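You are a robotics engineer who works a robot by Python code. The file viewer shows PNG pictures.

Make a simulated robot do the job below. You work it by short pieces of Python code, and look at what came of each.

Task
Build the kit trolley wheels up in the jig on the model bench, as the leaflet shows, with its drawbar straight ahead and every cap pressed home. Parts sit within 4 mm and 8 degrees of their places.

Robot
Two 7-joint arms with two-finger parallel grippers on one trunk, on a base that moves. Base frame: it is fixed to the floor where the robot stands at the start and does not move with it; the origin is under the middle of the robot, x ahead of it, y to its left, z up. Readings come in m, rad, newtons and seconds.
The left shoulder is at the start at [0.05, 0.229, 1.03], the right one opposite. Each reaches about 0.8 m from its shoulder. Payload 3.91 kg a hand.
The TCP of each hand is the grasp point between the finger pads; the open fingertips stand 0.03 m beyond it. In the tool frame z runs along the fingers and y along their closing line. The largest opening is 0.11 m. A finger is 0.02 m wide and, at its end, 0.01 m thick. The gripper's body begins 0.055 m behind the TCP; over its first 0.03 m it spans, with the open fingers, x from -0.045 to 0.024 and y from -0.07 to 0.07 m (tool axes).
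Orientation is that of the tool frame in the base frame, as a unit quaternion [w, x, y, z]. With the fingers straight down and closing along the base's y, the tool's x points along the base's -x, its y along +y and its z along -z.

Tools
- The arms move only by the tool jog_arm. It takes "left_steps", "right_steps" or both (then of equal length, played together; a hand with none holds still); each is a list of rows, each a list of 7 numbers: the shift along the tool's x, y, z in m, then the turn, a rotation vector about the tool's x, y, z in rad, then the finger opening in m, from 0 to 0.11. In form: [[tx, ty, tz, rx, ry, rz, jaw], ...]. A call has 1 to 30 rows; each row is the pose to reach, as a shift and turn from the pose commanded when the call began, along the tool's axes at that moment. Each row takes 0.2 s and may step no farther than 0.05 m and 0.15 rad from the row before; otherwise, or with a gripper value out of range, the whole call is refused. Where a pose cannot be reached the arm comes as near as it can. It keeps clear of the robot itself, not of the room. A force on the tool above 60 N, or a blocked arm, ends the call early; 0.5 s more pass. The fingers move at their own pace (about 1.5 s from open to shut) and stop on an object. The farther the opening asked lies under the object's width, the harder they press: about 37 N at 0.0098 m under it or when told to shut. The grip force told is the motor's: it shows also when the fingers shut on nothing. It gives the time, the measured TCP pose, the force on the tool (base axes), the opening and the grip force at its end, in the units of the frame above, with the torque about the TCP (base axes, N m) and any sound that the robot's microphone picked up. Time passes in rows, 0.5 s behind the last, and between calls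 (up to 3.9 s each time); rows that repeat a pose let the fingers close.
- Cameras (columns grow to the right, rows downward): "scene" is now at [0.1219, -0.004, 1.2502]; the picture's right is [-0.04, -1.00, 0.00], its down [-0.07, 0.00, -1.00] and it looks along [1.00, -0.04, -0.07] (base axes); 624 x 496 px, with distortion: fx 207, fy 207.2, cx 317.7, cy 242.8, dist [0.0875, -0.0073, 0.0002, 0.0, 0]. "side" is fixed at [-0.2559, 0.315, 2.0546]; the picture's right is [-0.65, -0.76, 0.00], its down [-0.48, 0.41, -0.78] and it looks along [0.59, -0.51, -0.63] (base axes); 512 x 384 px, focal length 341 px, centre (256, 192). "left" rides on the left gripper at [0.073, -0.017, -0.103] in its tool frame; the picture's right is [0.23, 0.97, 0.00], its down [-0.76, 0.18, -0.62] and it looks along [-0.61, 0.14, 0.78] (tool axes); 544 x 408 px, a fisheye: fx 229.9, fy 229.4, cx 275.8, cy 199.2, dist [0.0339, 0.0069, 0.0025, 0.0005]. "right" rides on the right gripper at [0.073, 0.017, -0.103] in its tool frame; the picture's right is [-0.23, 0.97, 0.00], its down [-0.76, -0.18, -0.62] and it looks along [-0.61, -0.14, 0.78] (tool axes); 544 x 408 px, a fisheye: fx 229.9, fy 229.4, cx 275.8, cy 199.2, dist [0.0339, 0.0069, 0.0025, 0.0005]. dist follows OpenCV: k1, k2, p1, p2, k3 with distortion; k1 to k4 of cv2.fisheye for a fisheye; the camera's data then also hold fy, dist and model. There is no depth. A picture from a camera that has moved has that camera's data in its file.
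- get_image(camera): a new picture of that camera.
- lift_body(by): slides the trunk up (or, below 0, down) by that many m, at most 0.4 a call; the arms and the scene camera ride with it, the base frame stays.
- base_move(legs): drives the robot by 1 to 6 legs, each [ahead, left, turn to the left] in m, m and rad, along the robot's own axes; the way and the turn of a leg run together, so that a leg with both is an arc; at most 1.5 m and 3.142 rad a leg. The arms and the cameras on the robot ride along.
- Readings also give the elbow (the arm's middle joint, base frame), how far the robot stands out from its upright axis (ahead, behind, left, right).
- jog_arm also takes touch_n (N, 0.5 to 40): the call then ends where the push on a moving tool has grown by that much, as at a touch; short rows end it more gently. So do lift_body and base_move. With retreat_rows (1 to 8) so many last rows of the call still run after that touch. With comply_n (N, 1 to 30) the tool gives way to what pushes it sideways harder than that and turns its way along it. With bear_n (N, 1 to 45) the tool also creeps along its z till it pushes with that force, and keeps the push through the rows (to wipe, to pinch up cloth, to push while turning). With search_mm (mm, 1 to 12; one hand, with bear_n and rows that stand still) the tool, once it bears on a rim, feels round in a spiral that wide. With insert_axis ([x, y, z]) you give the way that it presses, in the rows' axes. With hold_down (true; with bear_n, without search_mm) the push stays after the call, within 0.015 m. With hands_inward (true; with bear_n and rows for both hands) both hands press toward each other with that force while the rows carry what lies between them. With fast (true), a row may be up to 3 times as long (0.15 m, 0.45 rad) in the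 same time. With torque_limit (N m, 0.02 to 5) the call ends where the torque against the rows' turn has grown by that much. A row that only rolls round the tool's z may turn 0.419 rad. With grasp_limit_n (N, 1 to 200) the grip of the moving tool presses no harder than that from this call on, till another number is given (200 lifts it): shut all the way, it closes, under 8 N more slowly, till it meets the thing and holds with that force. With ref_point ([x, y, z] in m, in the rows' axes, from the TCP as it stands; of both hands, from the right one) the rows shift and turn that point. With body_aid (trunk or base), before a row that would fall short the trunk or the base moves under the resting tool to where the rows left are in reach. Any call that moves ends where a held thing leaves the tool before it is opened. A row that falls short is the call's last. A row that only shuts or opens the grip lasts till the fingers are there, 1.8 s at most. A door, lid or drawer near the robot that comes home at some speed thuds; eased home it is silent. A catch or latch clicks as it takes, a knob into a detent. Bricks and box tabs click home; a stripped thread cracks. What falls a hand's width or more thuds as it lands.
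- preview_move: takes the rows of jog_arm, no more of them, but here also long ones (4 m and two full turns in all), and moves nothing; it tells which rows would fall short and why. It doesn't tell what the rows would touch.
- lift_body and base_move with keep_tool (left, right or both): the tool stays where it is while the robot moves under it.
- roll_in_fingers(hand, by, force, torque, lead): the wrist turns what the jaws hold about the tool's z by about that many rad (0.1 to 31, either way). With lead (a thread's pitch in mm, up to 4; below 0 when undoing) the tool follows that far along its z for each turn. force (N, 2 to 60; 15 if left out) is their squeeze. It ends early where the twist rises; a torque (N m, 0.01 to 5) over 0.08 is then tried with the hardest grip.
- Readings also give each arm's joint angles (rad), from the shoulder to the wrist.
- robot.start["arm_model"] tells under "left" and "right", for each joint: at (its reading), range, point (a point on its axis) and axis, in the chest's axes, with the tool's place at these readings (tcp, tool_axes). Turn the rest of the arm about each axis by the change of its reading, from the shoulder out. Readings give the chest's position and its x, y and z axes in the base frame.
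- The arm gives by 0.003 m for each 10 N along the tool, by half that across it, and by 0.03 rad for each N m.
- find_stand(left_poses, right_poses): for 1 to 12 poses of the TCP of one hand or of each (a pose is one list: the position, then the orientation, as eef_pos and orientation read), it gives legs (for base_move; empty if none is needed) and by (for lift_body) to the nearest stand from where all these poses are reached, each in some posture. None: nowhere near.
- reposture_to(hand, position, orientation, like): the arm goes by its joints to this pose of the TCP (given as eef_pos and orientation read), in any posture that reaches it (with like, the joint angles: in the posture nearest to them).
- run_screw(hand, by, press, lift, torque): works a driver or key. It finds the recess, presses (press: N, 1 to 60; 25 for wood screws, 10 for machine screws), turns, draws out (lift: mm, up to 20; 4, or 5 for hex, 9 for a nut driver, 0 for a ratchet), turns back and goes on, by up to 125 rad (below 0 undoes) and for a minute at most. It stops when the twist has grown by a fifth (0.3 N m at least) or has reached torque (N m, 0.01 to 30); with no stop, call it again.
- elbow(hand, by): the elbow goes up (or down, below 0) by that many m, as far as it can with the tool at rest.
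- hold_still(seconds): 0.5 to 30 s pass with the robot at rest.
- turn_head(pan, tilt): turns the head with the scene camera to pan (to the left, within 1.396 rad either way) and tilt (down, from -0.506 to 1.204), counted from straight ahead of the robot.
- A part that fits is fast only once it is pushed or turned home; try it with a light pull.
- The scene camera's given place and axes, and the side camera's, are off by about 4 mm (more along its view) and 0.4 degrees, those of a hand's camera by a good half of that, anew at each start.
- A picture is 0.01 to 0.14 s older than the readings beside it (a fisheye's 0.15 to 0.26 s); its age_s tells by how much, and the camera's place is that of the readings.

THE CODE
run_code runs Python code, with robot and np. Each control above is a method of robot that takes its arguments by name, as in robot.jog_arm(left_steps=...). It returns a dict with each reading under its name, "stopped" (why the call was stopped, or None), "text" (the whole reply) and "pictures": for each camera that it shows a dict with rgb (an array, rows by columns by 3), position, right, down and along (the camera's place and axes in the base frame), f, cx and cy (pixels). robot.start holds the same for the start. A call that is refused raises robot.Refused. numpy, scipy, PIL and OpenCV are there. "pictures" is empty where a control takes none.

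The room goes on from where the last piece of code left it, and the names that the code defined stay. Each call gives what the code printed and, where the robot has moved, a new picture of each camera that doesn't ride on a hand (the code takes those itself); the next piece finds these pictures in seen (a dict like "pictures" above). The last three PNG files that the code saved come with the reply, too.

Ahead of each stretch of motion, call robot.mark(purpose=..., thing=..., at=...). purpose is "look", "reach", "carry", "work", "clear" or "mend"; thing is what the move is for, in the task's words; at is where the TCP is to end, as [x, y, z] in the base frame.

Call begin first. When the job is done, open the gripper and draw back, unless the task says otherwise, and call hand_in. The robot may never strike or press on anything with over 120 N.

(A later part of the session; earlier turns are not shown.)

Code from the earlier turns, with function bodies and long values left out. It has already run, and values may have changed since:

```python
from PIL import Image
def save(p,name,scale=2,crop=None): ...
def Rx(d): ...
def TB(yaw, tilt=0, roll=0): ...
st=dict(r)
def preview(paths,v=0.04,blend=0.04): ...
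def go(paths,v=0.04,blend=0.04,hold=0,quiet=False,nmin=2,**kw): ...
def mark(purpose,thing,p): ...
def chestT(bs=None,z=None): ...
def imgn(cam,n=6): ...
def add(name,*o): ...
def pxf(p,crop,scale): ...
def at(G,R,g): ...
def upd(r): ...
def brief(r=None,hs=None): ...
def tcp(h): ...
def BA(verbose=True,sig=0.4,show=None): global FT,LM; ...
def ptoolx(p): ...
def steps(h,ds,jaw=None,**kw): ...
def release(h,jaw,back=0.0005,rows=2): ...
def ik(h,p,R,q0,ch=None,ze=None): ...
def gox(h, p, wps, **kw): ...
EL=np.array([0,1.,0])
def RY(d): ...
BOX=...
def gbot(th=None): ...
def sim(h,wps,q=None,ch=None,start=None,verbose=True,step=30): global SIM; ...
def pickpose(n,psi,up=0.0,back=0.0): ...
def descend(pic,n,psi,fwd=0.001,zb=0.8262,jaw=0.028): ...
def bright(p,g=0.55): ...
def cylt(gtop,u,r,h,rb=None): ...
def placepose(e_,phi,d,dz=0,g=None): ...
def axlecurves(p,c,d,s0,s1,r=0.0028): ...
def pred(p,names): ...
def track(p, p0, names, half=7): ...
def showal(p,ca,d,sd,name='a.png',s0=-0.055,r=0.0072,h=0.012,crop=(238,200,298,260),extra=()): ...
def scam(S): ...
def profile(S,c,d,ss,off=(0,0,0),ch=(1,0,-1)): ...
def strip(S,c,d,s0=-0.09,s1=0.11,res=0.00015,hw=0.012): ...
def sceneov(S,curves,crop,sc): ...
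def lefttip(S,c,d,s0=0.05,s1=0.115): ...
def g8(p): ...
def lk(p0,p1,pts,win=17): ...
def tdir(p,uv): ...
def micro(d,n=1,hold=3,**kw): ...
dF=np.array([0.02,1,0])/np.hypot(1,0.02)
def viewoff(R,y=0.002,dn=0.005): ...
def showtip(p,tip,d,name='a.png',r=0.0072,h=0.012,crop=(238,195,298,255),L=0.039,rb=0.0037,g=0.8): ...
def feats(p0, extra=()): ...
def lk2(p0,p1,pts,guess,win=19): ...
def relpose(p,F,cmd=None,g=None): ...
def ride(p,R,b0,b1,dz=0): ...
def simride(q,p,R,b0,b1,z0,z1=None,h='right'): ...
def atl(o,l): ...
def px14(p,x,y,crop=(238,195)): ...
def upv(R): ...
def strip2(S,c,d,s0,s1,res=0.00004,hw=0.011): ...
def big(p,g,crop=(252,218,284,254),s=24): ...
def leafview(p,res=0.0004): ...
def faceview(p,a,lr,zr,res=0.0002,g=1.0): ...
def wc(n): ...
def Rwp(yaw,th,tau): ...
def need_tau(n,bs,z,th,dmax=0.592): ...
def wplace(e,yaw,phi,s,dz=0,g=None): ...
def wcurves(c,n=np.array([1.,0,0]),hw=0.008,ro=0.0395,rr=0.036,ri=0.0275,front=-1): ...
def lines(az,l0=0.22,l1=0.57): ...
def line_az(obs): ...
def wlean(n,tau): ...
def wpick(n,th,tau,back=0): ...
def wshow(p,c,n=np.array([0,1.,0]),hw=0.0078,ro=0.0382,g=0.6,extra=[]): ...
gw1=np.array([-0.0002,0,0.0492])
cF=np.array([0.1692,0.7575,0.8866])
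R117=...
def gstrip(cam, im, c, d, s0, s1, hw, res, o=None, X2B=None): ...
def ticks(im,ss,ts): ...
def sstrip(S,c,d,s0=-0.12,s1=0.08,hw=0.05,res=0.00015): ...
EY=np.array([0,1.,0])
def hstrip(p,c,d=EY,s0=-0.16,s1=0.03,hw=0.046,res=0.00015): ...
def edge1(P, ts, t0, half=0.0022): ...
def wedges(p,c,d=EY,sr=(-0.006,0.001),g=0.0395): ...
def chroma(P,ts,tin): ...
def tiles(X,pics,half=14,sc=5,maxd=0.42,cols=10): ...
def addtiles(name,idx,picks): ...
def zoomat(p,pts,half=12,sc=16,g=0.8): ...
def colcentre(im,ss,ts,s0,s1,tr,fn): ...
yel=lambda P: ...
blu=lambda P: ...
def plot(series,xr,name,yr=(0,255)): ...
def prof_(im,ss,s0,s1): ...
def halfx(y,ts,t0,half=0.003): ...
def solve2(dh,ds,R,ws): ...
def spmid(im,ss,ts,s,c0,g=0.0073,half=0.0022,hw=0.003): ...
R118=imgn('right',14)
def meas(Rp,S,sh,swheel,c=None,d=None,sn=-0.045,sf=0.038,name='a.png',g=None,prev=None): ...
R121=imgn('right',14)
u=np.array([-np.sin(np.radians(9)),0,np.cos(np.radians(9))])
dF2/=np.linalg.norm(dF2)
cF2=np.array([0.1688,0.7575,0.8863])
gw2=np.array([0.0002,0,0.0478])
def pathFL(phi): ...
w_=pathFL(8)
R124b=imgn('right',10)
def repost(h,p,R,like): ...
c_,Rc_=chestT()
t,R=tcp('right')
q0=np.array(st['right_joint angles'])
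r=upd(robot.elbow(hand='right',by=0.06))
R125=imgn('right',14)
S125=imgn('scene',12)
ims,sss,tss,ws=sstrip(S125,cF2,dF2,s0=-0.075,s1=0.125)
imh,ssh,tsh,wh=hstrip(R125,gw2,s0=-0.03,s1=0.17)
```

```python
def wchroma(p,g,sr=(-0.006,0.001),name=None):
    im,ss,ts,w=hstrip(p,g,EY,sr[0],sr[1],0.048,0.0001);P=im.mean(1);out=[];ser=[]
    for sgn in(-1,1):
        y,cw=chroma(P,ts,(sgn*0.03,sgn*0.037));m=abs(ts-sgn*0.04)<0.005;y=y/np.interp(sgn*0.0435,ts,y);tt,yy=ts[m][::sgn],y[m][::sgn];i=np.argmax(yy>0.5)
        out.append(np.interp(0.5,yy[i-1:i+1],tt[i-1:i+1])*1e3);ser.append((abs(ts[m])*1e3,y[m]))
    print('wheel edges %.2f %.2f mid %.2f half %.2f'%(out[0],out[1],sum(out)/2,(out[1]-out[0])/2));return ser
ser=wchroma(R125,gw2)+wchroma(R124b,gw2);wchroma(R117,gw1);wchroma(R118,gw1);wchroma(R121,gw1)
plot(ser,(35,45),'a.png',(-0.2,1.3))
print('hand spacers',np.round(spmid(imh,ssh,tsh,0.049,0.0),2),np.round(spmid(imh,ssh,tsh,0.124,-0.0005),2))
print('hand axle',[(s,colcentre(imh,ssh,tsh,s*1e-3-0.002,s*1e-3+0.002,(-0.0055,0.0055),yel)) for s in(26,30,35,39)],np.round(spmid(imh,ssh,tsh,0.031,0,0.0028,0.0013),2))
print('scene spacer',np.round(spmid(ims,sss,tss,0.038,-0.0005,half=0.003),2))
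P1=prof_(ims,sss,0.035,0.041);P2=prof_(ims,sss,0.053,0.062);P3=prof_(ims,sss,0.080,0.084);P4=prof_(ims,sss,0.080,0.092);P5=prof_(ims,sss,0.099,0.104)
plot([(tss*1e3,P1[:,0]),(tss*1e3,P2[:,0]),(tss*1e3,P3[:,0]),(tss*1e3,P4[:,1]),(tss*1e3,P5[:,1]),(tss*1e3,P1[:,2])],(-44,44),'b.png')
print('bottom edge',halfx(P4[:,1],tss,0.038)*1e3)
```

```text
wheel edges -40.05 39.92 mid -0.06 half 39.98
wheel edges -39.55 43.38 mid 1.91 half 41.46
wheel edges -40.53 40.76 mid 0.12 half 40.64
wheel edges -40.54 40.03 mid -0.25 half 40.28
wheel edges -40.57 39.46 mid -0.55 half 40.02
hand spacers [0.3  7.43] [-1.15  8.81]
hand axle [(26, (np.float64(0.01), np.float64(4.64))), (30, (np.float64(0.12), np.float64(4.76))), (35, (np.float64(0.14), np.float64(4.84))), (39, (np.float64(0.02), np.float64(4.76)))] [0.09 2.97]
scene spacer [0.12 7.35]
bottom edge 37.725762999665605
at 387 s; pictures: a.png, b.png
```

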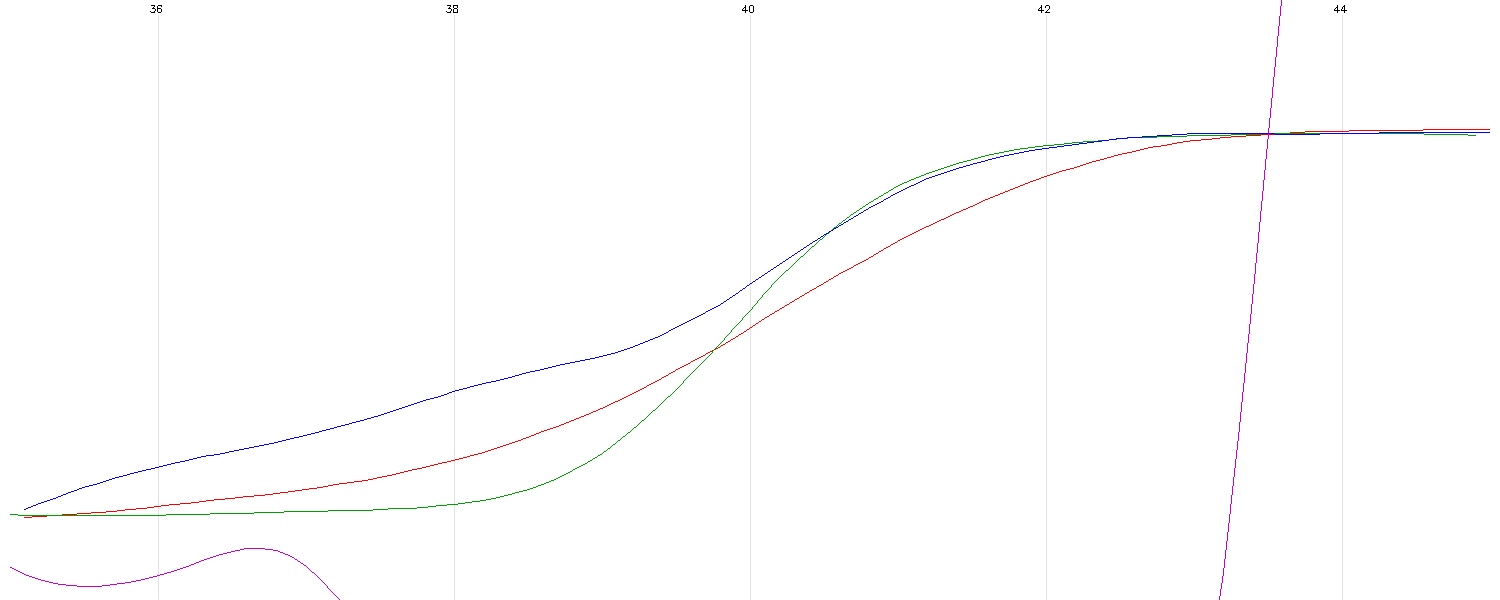

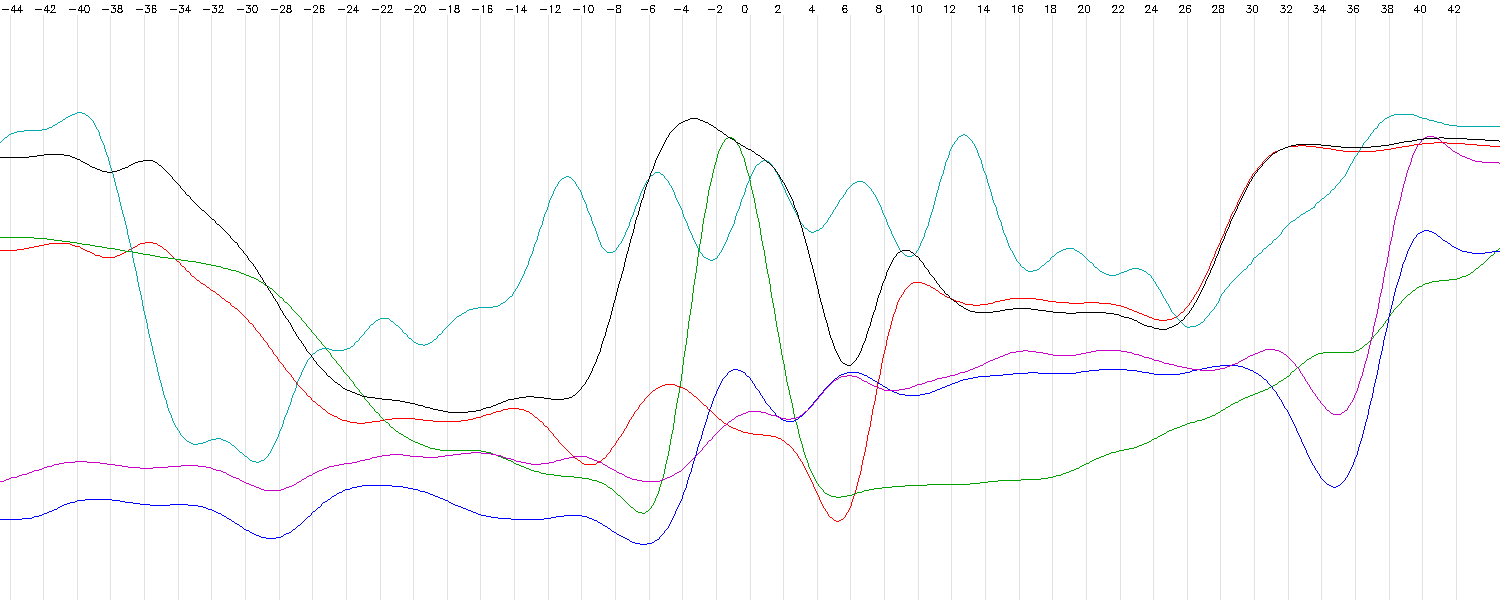

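```python
d=solve2(0.0,0.0007,tcp('right')[1],ws)-0.0088*dF2;print(d)
steps('right',[d*k/4 for k in range(1,5)]+[d]*4)
R126=imgn('right',14);S126=imgn('scene',12)
def measL(Rp,S,g,c,d,shs,sax,ssp,swh,name='a.png'):
    global imh,ssh,tsh,ims,sss,tss,ws
    ims,sss,tss,ws=sstrip(S,c,d,s0=-0.075,s1=0.125);imh,ssh,tsh,wh=hstrip(Rp,g,s0=-0.03,s1=0.17)
    Image.fromarray(np.vstack([ticks(ims,sss,tss)[:,:1330],ticks(imh,ssh,tsh)[:,:1330]])).save(name)
    for fn in(lambda:print('hand spacer',np.round(spmid(imh,ssh,tsh,shs,0.0),2)),
              lambda:print('hand axle',colcentre(imh,ssh,tsh,shs-0.017,shs-0.010,(-0.0055,0.0055),yel)),
              lambda:print('scene axle',np.round(spmid(ims,sss,tss,sax,-0.0008,0.003,0.0025,0.003),2)),
              lambda:print('scene spacer blue top %.2f, red bottom %.2f'%(halfx(prof_(ims,sss,ssp-0.003,ssp+0.003)[:,2],tss,-0.0075)*1e3,halfx(prof_(ims,sss,ssp-0.003,ssp+0.003)[:,0],tss,0.0075)*1e3)),
              lambda:print('scene wheel bottom %.2f'%(halfx(prof_(ims,sss,swh-0.006,swh+0.006)[:,1],tss,0.038)*1e3))):
        try: fn()
        except Exception as e: print('fail',e)
measL(R125,S125,gw2,cF2,dF2,0.049,0.054,0.038,0.086);print()
measL(R126,S126,gw2,cF2,dF2,0.040,0.052,0.038,0.077)
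```

```text
[-0.0006 -0.0088 -0.0008]
t 388.9 
  right [0.1776 0.8343 0.9354] z [-0.14   0.022 -0.99 ] y [-0.019 -1.    -0.02 ] w 0.018 g 14.0 F [ 0.4 -0.3  0.3] elb [0.21 0.54 1.17]
hand spacer [0.3  7.43]
hand axle (np.float64(0.13), np.float64(4.78))
scene axle [-1.02  2.65]
scene spacer blue top -7.42, red bottom 7.47
scene wheel bottom 37.73

hand spacer [0.8  7.12]
hand axle (np.float64(0.49), np.float64(4.78))
scene axle [-0.89  2.59]
scene spacer blue top -7.30, red bottom 7.84
scene wheel bottom 38.25
at 389 s; pictures: scene, side, a.png
```

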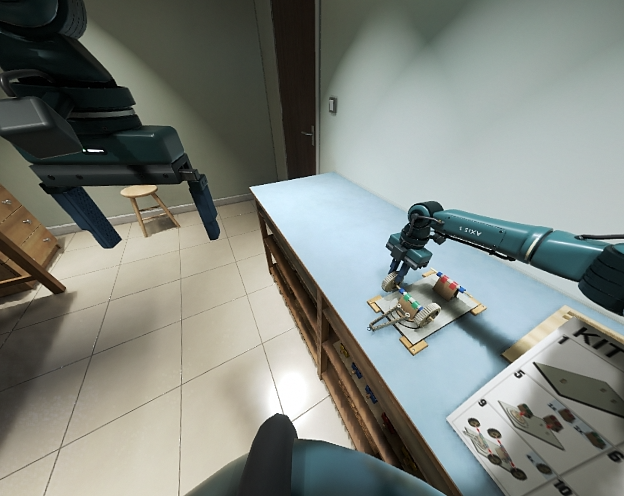

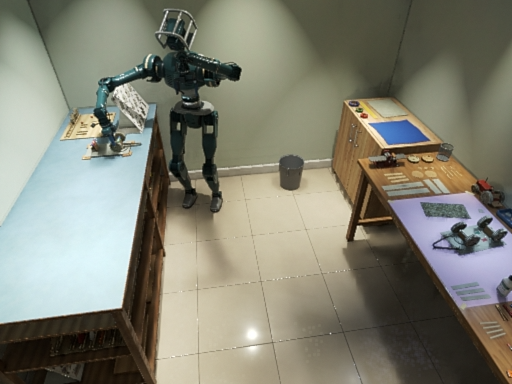

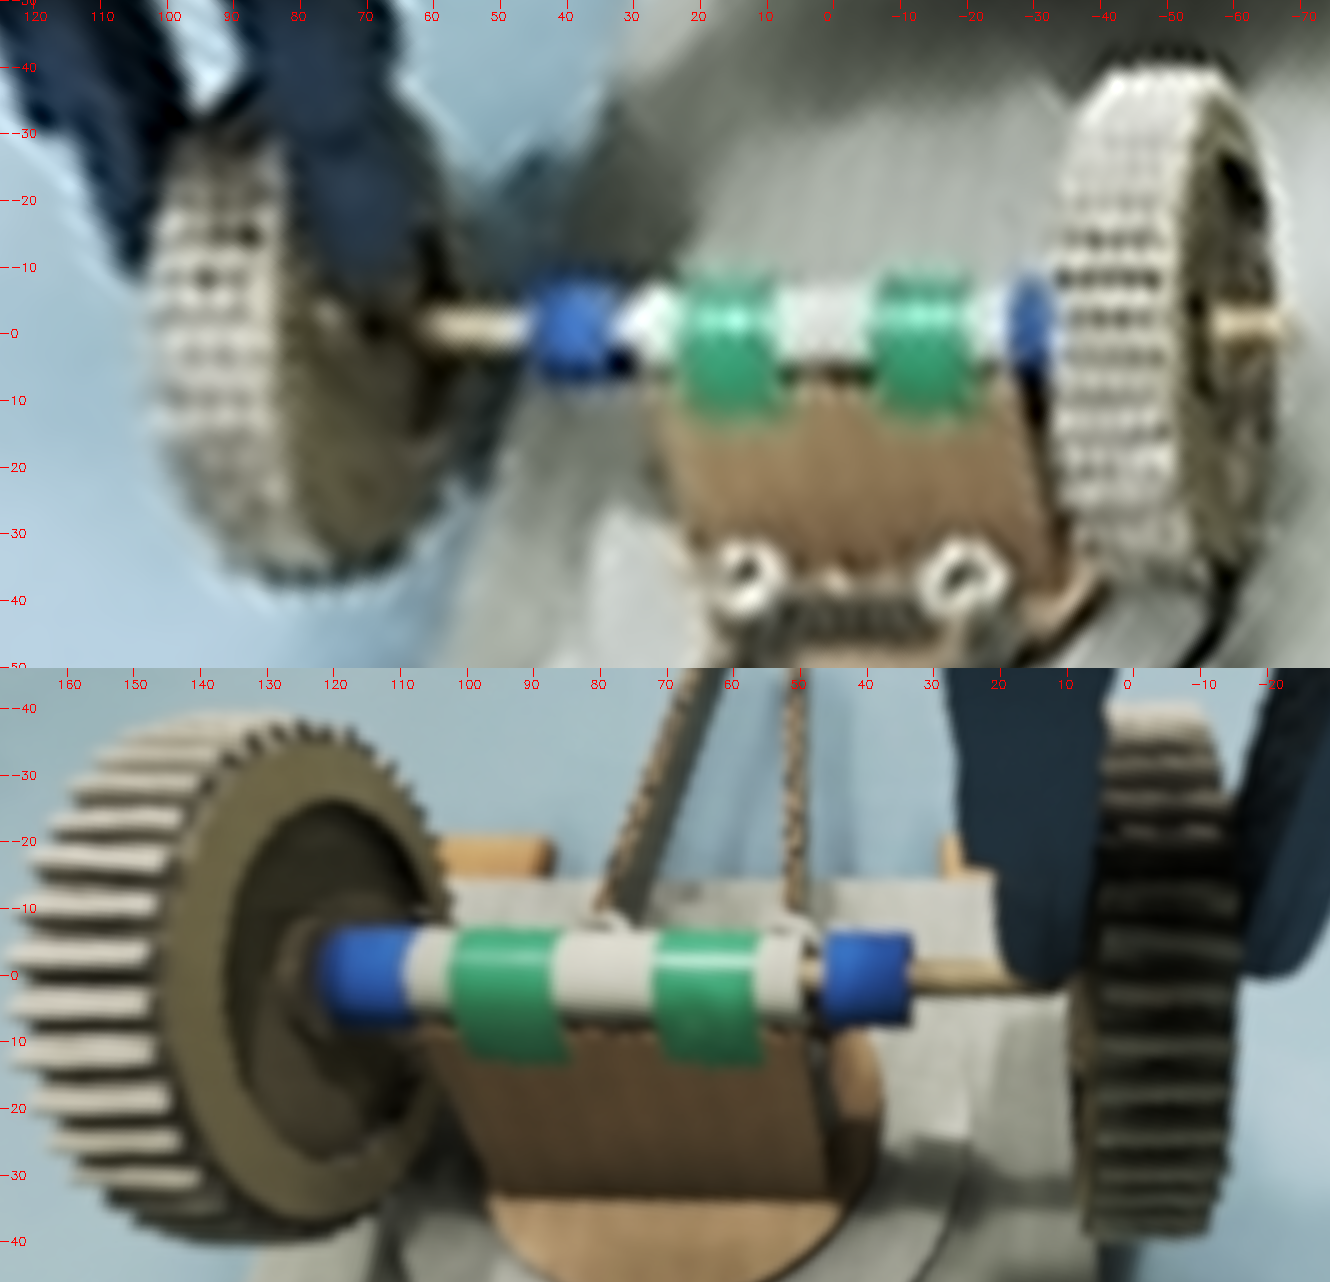

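```python
e=solve2(0.00035,0.0001,tcp('right')[1],ws);print(e)
steps('right',[e]+[e-dF2*0.001*k for k in range(1,12)]+[e-dF2*0.011]*3,touch_n=4)
R127=imgn('right',14);S127=imgn('scene',12)
measL(R127,S127,gw2,cF2,dF2,0.029,0.050,0.038,0.066)
```

```text
[ 0.0002  0.     -0.0004]
t 392.1 
  right [0.1771 0.8239 0.9344] z [-0.141  0.022 -0.99 ] y [-0.019 -1.    -0.019] w 0.018 g 14.1 F [ 0.1 -0.3 -0.2] elb [0.21 0.53 1.17]
hand spacer [0.28 7.17]
hand axle (np.float64(1.69), np.float64(2.43))
scene axle [-1.62  2.57]
scene spacer blue top -7.46, red bottom 7.40
scene wheel bottom 38.43
at 392 s; pictures: scene, side, a.png
```

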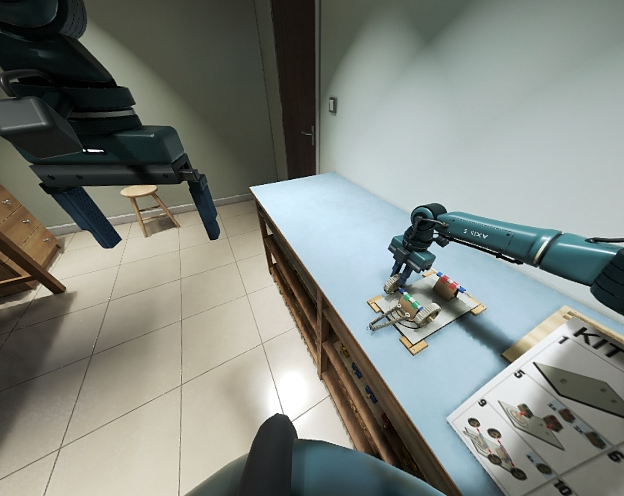

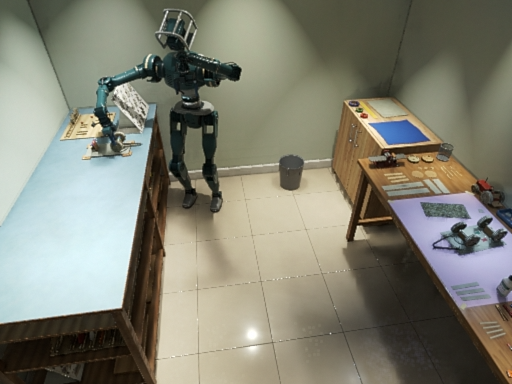

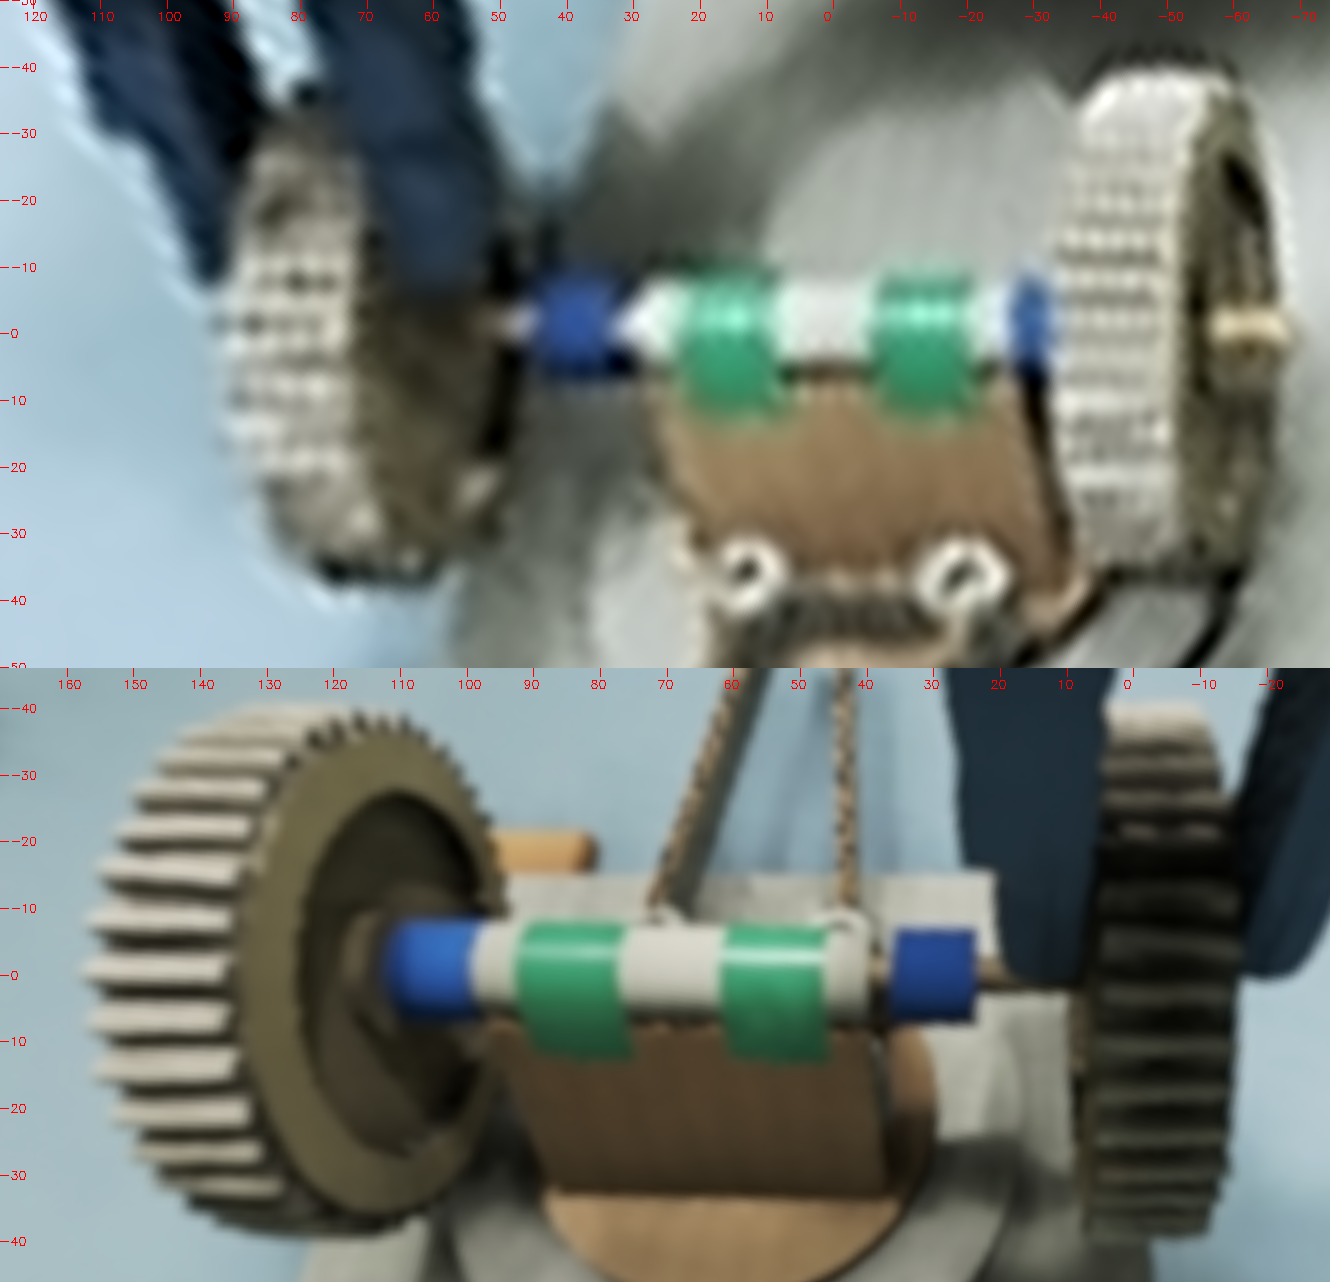

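```python
steps('right',[-dF2*0.0172*k/9 for k in range(1,10)]+[-dF2*0.0172]*2,touch_n=3)
R128=imgn('right',14);S128=imgn('scene',12)
measL(R128,S128,gw2,cF2,dF2,0.019,-0.061,0.035,0.049);print(st['right_joint angles'],chestT()[0])
```

```text
t 394.5 
  right [0.1771 0.8055 0.9337] z [-0.14   0.022 -0.99 ] y [-0.018 -1.    -0.02 ] w 0.018 g 14.4 F [-0.1 -0.3 -0.4] elb [0.22 0.51 1.18]
hand spacer [-0.04  7.48]
hand axle (np.float64(0.55), np.float64(2.72))
scene axle [-1.23  2.23]
scene spacer blue top -3.80, red bottom 7.44
scene wheel bottom 37.96
[1.309, 0.949, -1.499, 1.403, -1.559, 1.37, 1.674] [-0.3047  0.4401  1.2237]
at 395 s; pictures: scene, side, a.png
```

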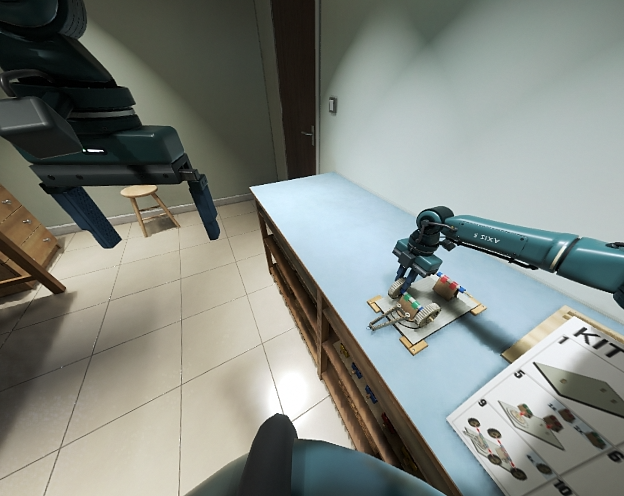

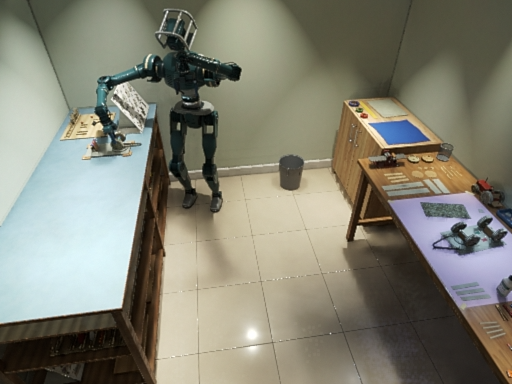

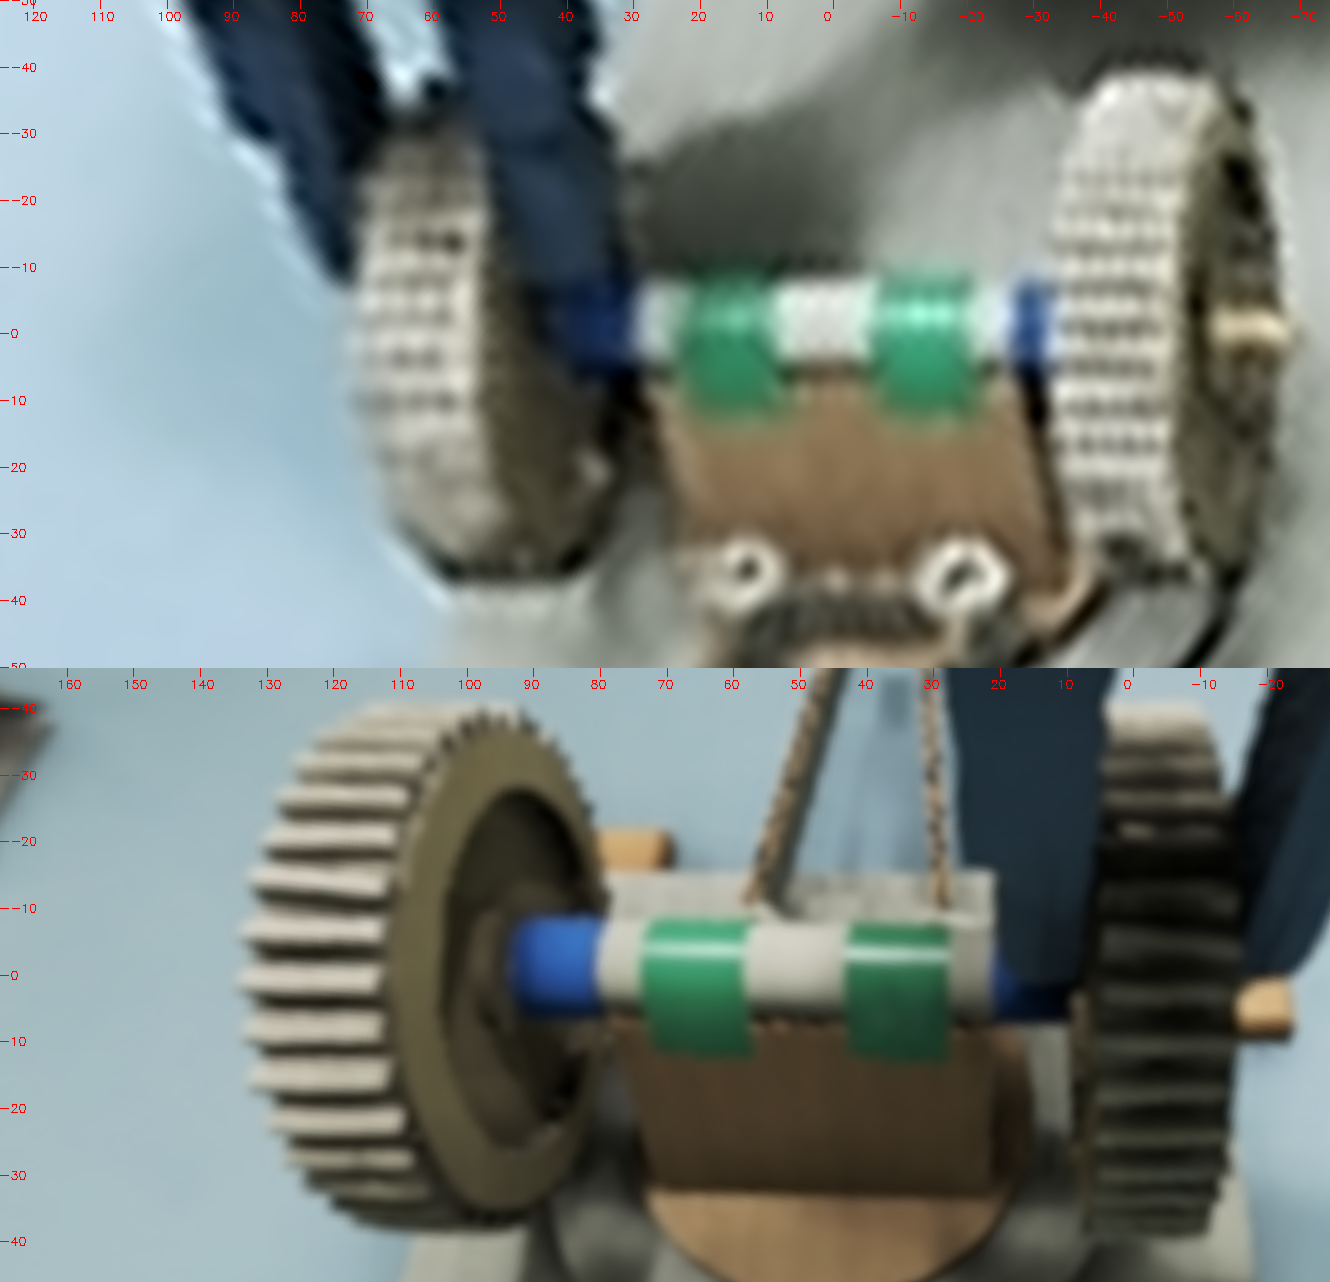

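```python
BOX['wFL']=((0.128,0.797,0.846),(0.209,0.817,0.926))
t,R=tcp('right')
def need_tau(n,th,ch=None,dmax=0.594):
    ch=ch or chestT();S_=ch[0]+ch[1]@[0.05,-0.229,0]
    for tau in np.arange(5,30,0.25):
        p,R=wpick(n,th,tau)
        if np.linalg.norm(p-R[:,2]*0.19-S_)<=dmax: return tau
print([(th,need_tau('w3',th),need_tau('w4',th)) for th in(0,-10,-20,-30)])
cR=np.array([0.3296,0.7565,0.8858])
def toRack(t,R,n,th,tau,mid):
    pk,Rk=wpick(n,th,tau)
    return [(t+[0.003,0,0.045],R,0.036),mid,(pk-0.085*Rk[:,2]+[-0.03,0.03,0],Rk,0.064),(pk-0.034*Rk[:,2],Rk,0.064),(pk,Rk,0.064)]
def toRear(t,R,sd,phi,g,tilt=0):
    RA=Rx(tilt)@RY(phi)@TB(180);pA=at(cR-sd*0.088*EL,RA,g)
    w=[(t+0.035*u,R),(t+[-0.03,0.02,0.085],R),(np.array([0.42,0.6,1.02]),RY(phi/2)@TB(140,0))]
    if sd<0: w+=[(pA+[0.02,-0.04,0.075],RA)]
    return w+[(pA+[0.005,-0.002*sd,0.04],RA),(pA,RA),(pA+sd*0.04*EL,RA)]
for n,th in(('w3',-10),('w4',-20)):
    w=toRack(t,R,n,th,need_tau(n,th),(np.array([0.33,0.66,1.03]),TB(150,0),0.064));print(n);q=sim('right',w)
    for sd,phi in((-1,-25),(-1,-15),(-1,-5),(1,-5),(1,8)):
        print('  ',sd,phi,end=' ');sim('right',toRear(w[-1][0],w[-1][1],sd,phi,gw2),q=q,start=w[-1][:2])
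```

```text
[(0, np.float64(13.5), np.float64(17.25)), (-10, np.float64(13.25), np.float64(15.5)), (-20, np.float64(14.25), np.float64(15.25)), (-30, np.float64(17.0), np.float64(16.75))]
w3
right err 0.0000 {'leaf': 0.03, 'wall': 0.157, 'back': 0.094, 'bench': 0.126, 'obj': 0.054} margin 0.43 dq 0.16 q4 0.62 q6 1.00 q [ 1.19  1.5  -1.88  0.62 -1.26  1.    1.95] elb [0.23 0.34 1.2 ]
   -1 -25 right err 0.0000 {'leaf': 0.028, 'wall': 0.161, 'back': 0.095, 'bench': 0.134, 'obj': 0.051} margin 0.54 dq 0.15 q4 0.66 q6 1.02 q [ 1.36  0.93 -1.64  1.29 -2.08  1.34  1.71] elb [0.22 0.51 1.18]
   -1 -15 right err 0.0000 {'leaf': 0.03, 'wall': 0.162, 'back': 0.095, 'bench': 0.134, 'obj': 0.062} margin 0.53 dq 0.15 q4 0.66 q6 1.02 q [ 1.37  0.92 -1.6   1.16 -1.87  1.33  1.52] elb [0.22 0.52 1.18]
   -1 -5 right err 0.0000 {'leaf': 0.029, 'wall': 0.163, 'back': 0.095, 'bench': 0.134, 'obj': 0.062} margin 0.49 dq 0.15 q4 0.66 q6 1.02 q [ 1.37  0.89 -1.56  0.97 -1.68  1.35  1.32] elb [0.21 0.53 1.18]
   1 -5 right err 0.0000 {'leaf': 0.055, 'wall': 0.163, 'back': 0.095, 'bench': 0.134, 'obj': 0.062} margin 0.50 dq 0.15 q4 0.66 q6 1.02 q [ 1.37  1.22 -1.62  1.38 -1.68  1.31  1.41] elb [0.24 0.43 1.2 ]
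   1 8 right err 0.0000 {'leaf': 0.049, 'wall': 0.163, 'back': 0.095, 'bench': 0.134, 'obj': 0.062} margin 0.44 dq 0.15 q4 0.66 q6 1.02 q [ 1.35  1.16 -1.59  1.12 -1.42  1.39  1.16] elb [0.23 0.45 1.19]
w4
right err 0.0000 {'leaf': 0.03, 'wall': 0.137, 'back': 0.098, 'bench': 0.119, 'obj': 0.047} margin 0.43 dq 0.19 q4 0.62 q6 0.93 q [ 1.21  1.54 -2.07  0.62 -1.28  0.93  1.98] elb [0.23 0.32 1.21]
   -1 -25 right err 0.0000 {'leaf': 0.026, 'wall': 0.136, 'back': 0.099, 'bench': 0.126, 'obj': 0.051} margin 0.52 dq 0.19 q4 0.66 q6 0.96 q [ 1.35  0.93 -1.63  1.29 -2.08  1.35  1.7 ] elb [0.22 0.51 1.18]
   -1 -15 right err 0.0000 {'leaf': 0.029, 'wall': 0.137, 'back': 0.099, 'bench': 0.126, 'obj': 0.054} margin 0.52 dq 0.19 q4 0.65 q6 0.96 q [ 1.36  0.92 -1.59  1.16 -1.88  1.33  1.52] elb [0.22 0.52 1.18]
   -1 -5 right err 0.0000 {'leaf': 0.028, 'wall': 0.137, 'back': 0.099, 'bench': 0.126, 'obj': 0.054} margin 0.49 dq 0.19 q4 0.66 q6 0.96 q [ 1.36  0.89 -1.55  0.97 -1.68  1.36  1.32] elb [0.21 0.53 1.18]
   1 -5 right err 0.0000 {'leaf': 0.054, 'wall': 0.137, 'back': 0.099, 'bench': 0.126, 'obj': 0.054} margin 0.50 dq 0.19 q4 0.66 q6 0.96 q [ 1.36  1.22 -1.61  1.38 -1.69  1.31  1.41] elb [0.24 0.43 1.2 ]
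   1 8 right err 0.0000 {'leaf': 0.048, 'wall': 0.138, 'back': 0.099, 'bench': 0.126, 'obj': 0.054} margin 0.43 dq 0.19 q4 0.65 q6 0.96 q [ 1.34  1.16 -1.58  1.12 -1.43  1.39  1.16] elb [0.23 0.45 1.19]
at 395 s; pictures: none, as the robot has not moved
```

```python
w=toRack(t,R,'w3',-7,13.25,(np.array([0.33,0.66,1.03]),TB(150,0),0.064));pk,Rk=w[-1][:2]
sim('right',w)
if SIM['ok']:
    mark('clear','wheel',w[0][0]);release('right',0.034,back=0.0,rows=2)
    mark('reach','wheel',pk)
    go({'right':w[:-1]},v=0.035,hold=2)
    R129=imgn('right',10);S129=imgn('scene',12);save(R129['sh'][::-1,::-1],'a.png',3,(20,140,524,408));f=pxf(R129,(20,140),3)
    pred(R129,['w3','w4','red1','red2','red3','red4']);print(chestT()[0],st['right_joint angles'])
    Image.fromarray(np.vstack([ticks(*sstrip(S129,cF,dF,s0=-0.09,s1=0.11,hw=0.045)[:3]),ticks(*sstrip(S129,cR,EL,s0=-0.09,s1=0.11,hw=0.02)[:3])])).save('b.png')
```

```text
right err 0.0000 {'leaf': 0.03, 'wall': 0.148, 'back': 0.094, 'bench': 0.127, 'obj': 0.055} margin 0.44 dq 0.16 q4 0.62 q6 0.97 q [ 1.22  1.52 -1.93  0.62 -1.17  0.97  1.89] elb [0.23 0.33 1.21]
t 395.3 
  right [0.1771 0.8055 0.9336] z [-0.14   0.022 -0.99 ] y [-0.018 -1.    -0.02 ] w 0.0341 g 0.1 F [ 0.1  0.1 -0.5] elb [0.22 0.51 1.18]
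t 400.2 
  right [0.5408 0.3556 0.9502] z [ 0.228 -0.123 -0.966] y [-0.973  0.003 -0.23 ] w 0.064 g 0.1 F [ 0.1 -0.4 -0.2] elb [0.22 0.31 1.22]
w3 743 416
w4 817 710
red1 78 228
red2 574 433
red3 437 719
red4 176 729
[-0.3057  0.4406  1.2188] [1.206, 1.627, -1.663, 0.782, -1.435, 1.098, 1.991]
at 400 s; pictures: scene, side, a.png, b.png
```

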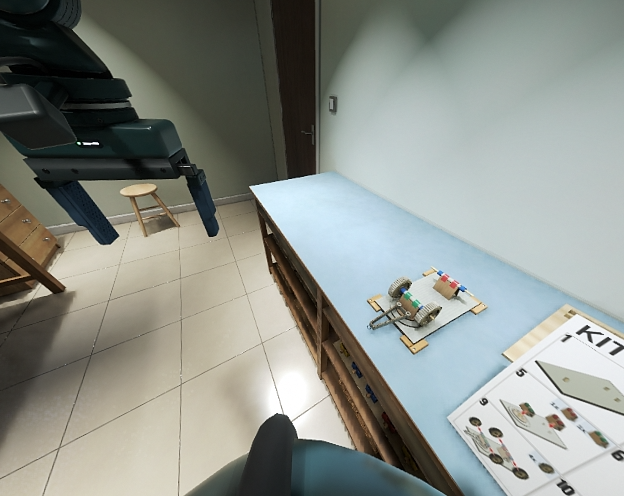

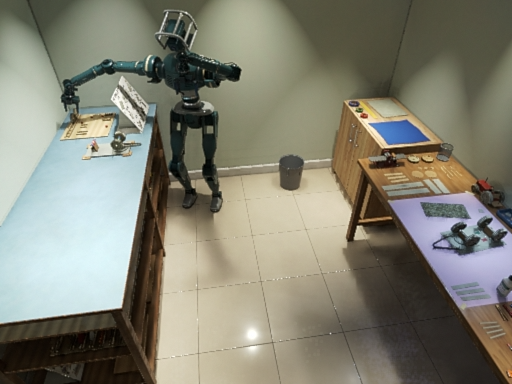

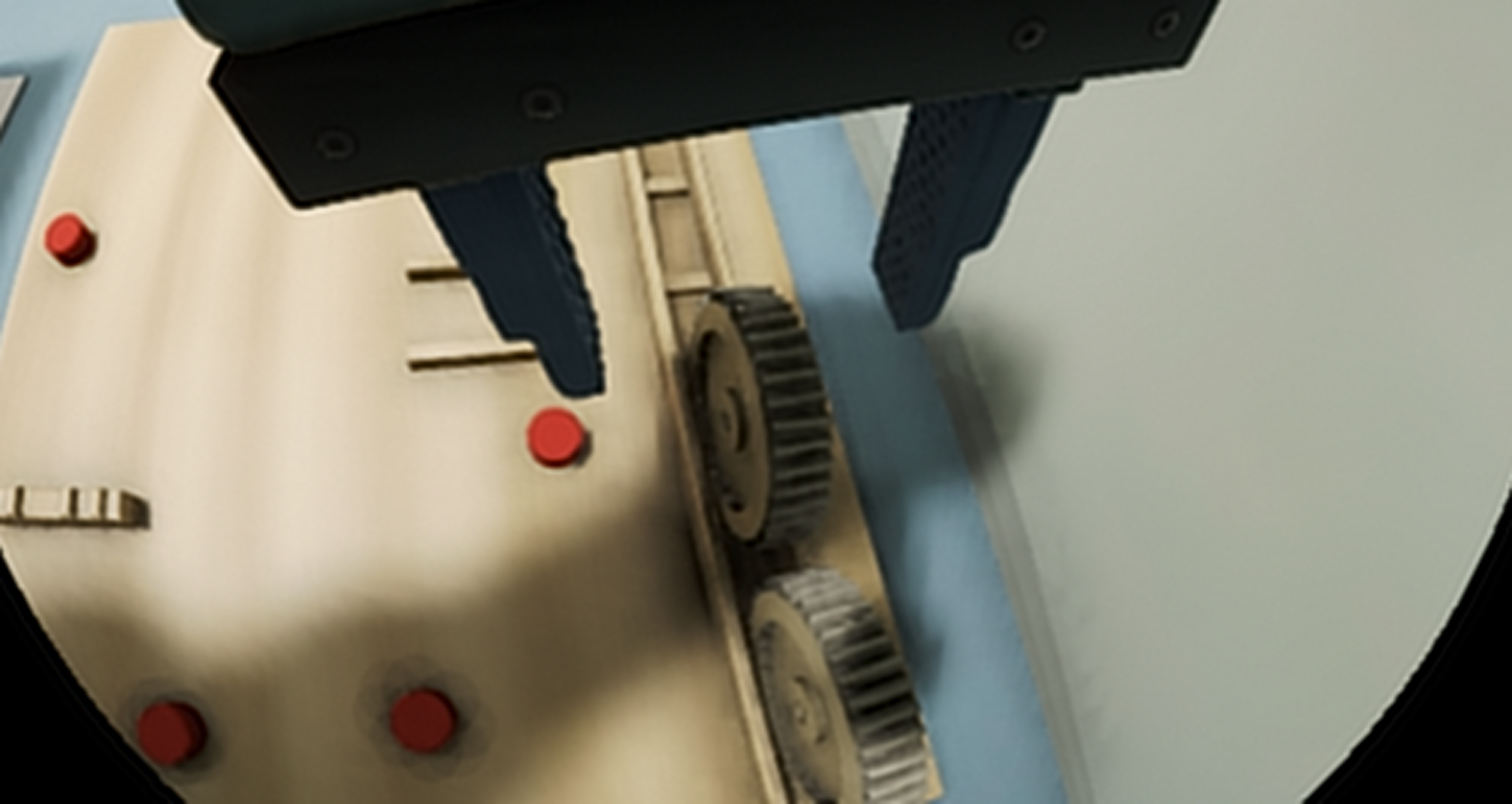

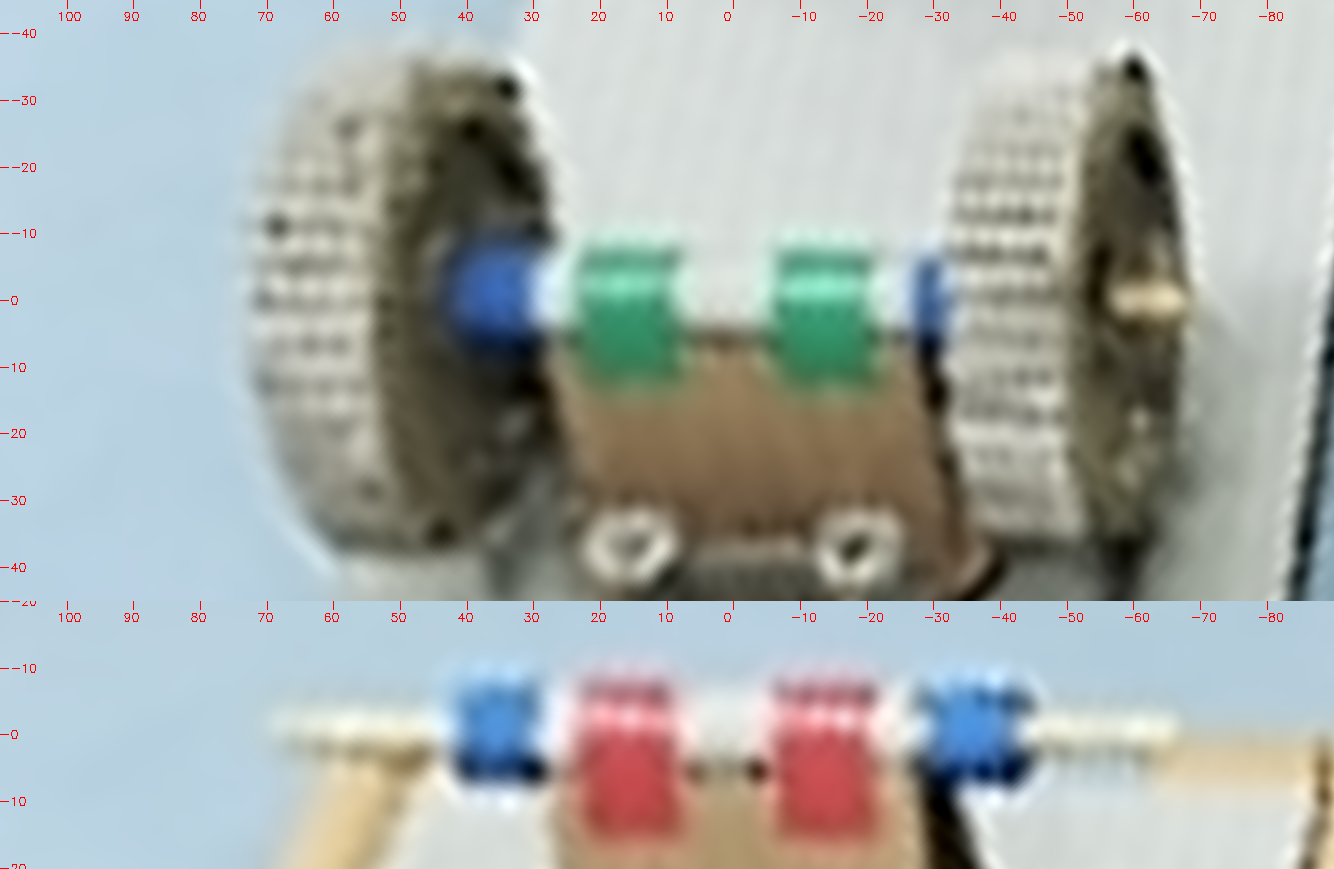

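```python
add('w3',f(728,420));add('w4',f(801,712));add('red1',f(66,235));add('red2',f(555,437));add('red3',f(421,721));add('red4',f(167,734))
BA(show=['w3','w4','red3','red4']);t,R=ptoolx(R129);print(t,R129['ex'])
gox('right',R129,[(pk-0.02*Rk[:,2],Rk,0.064),(pk,Rk,0.064)],v=0.007,blend=0.01,hold=2,touch_n=5)
R130=imgn('right',10);save(R130['sh'][::-1,::-1],'a.png',3,(20,140,524,408));f=pxf(R130,(20,140),3)
pred(R130,['w3','w4','red2','red3','red4']);print(pk)
```

```text
right [ 0.5  3.3 -2.8 -2.7  0.1 -2.1] +- [0.2 0.2 0.2 0.8 0.7 0.7]
w3       [0.5607 0.3451 0.8665] [0.3 0.2 0.4] [0.4, 0.4, 0.3, 0.4, 0.4, 0.2, 0.2, 0.5]
w4       [0.5605 0.258  0.8666] [0.4 0.3 0.4] [0.0, 0.2, 0.3, 0.2, 0.2, 0.1, 0.5, 0.3]
red3     [0.4596 0.2719 0.838 ] [0.3 0.3 0.4] [0.7, 0.5, 0.2, 0.3, 0.6, 0.3, 0.1, 0.7]
red4     [0.3794 0.2704 0.8378] [0.3 0.4 0.4] [0.8, 0.5, 0.4, 0.2, 0.3, 0.5, 0.3, 0.5]
[0.5454 0.3548 0.9513] [-0.0029  0.0009 -0.0002 -0.0013 -0.01    0.004 ]
t 402.6 
  right [0.5437 0.3519 0.9123] z [ 0.225 -0.128 -0.966] y [-0.974 -0.009 -0.226] w 0.064 g 0.0 F [-0.2  0.6  0.5] elb [0.22 0.32 1.2 ]
w3 775 360
w4 864 714
red2 574 383
red3 402 720
red4 102 722
[0.5488 0.351  0.9133]
at 403 s; pictures: scene, side, a.png
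```

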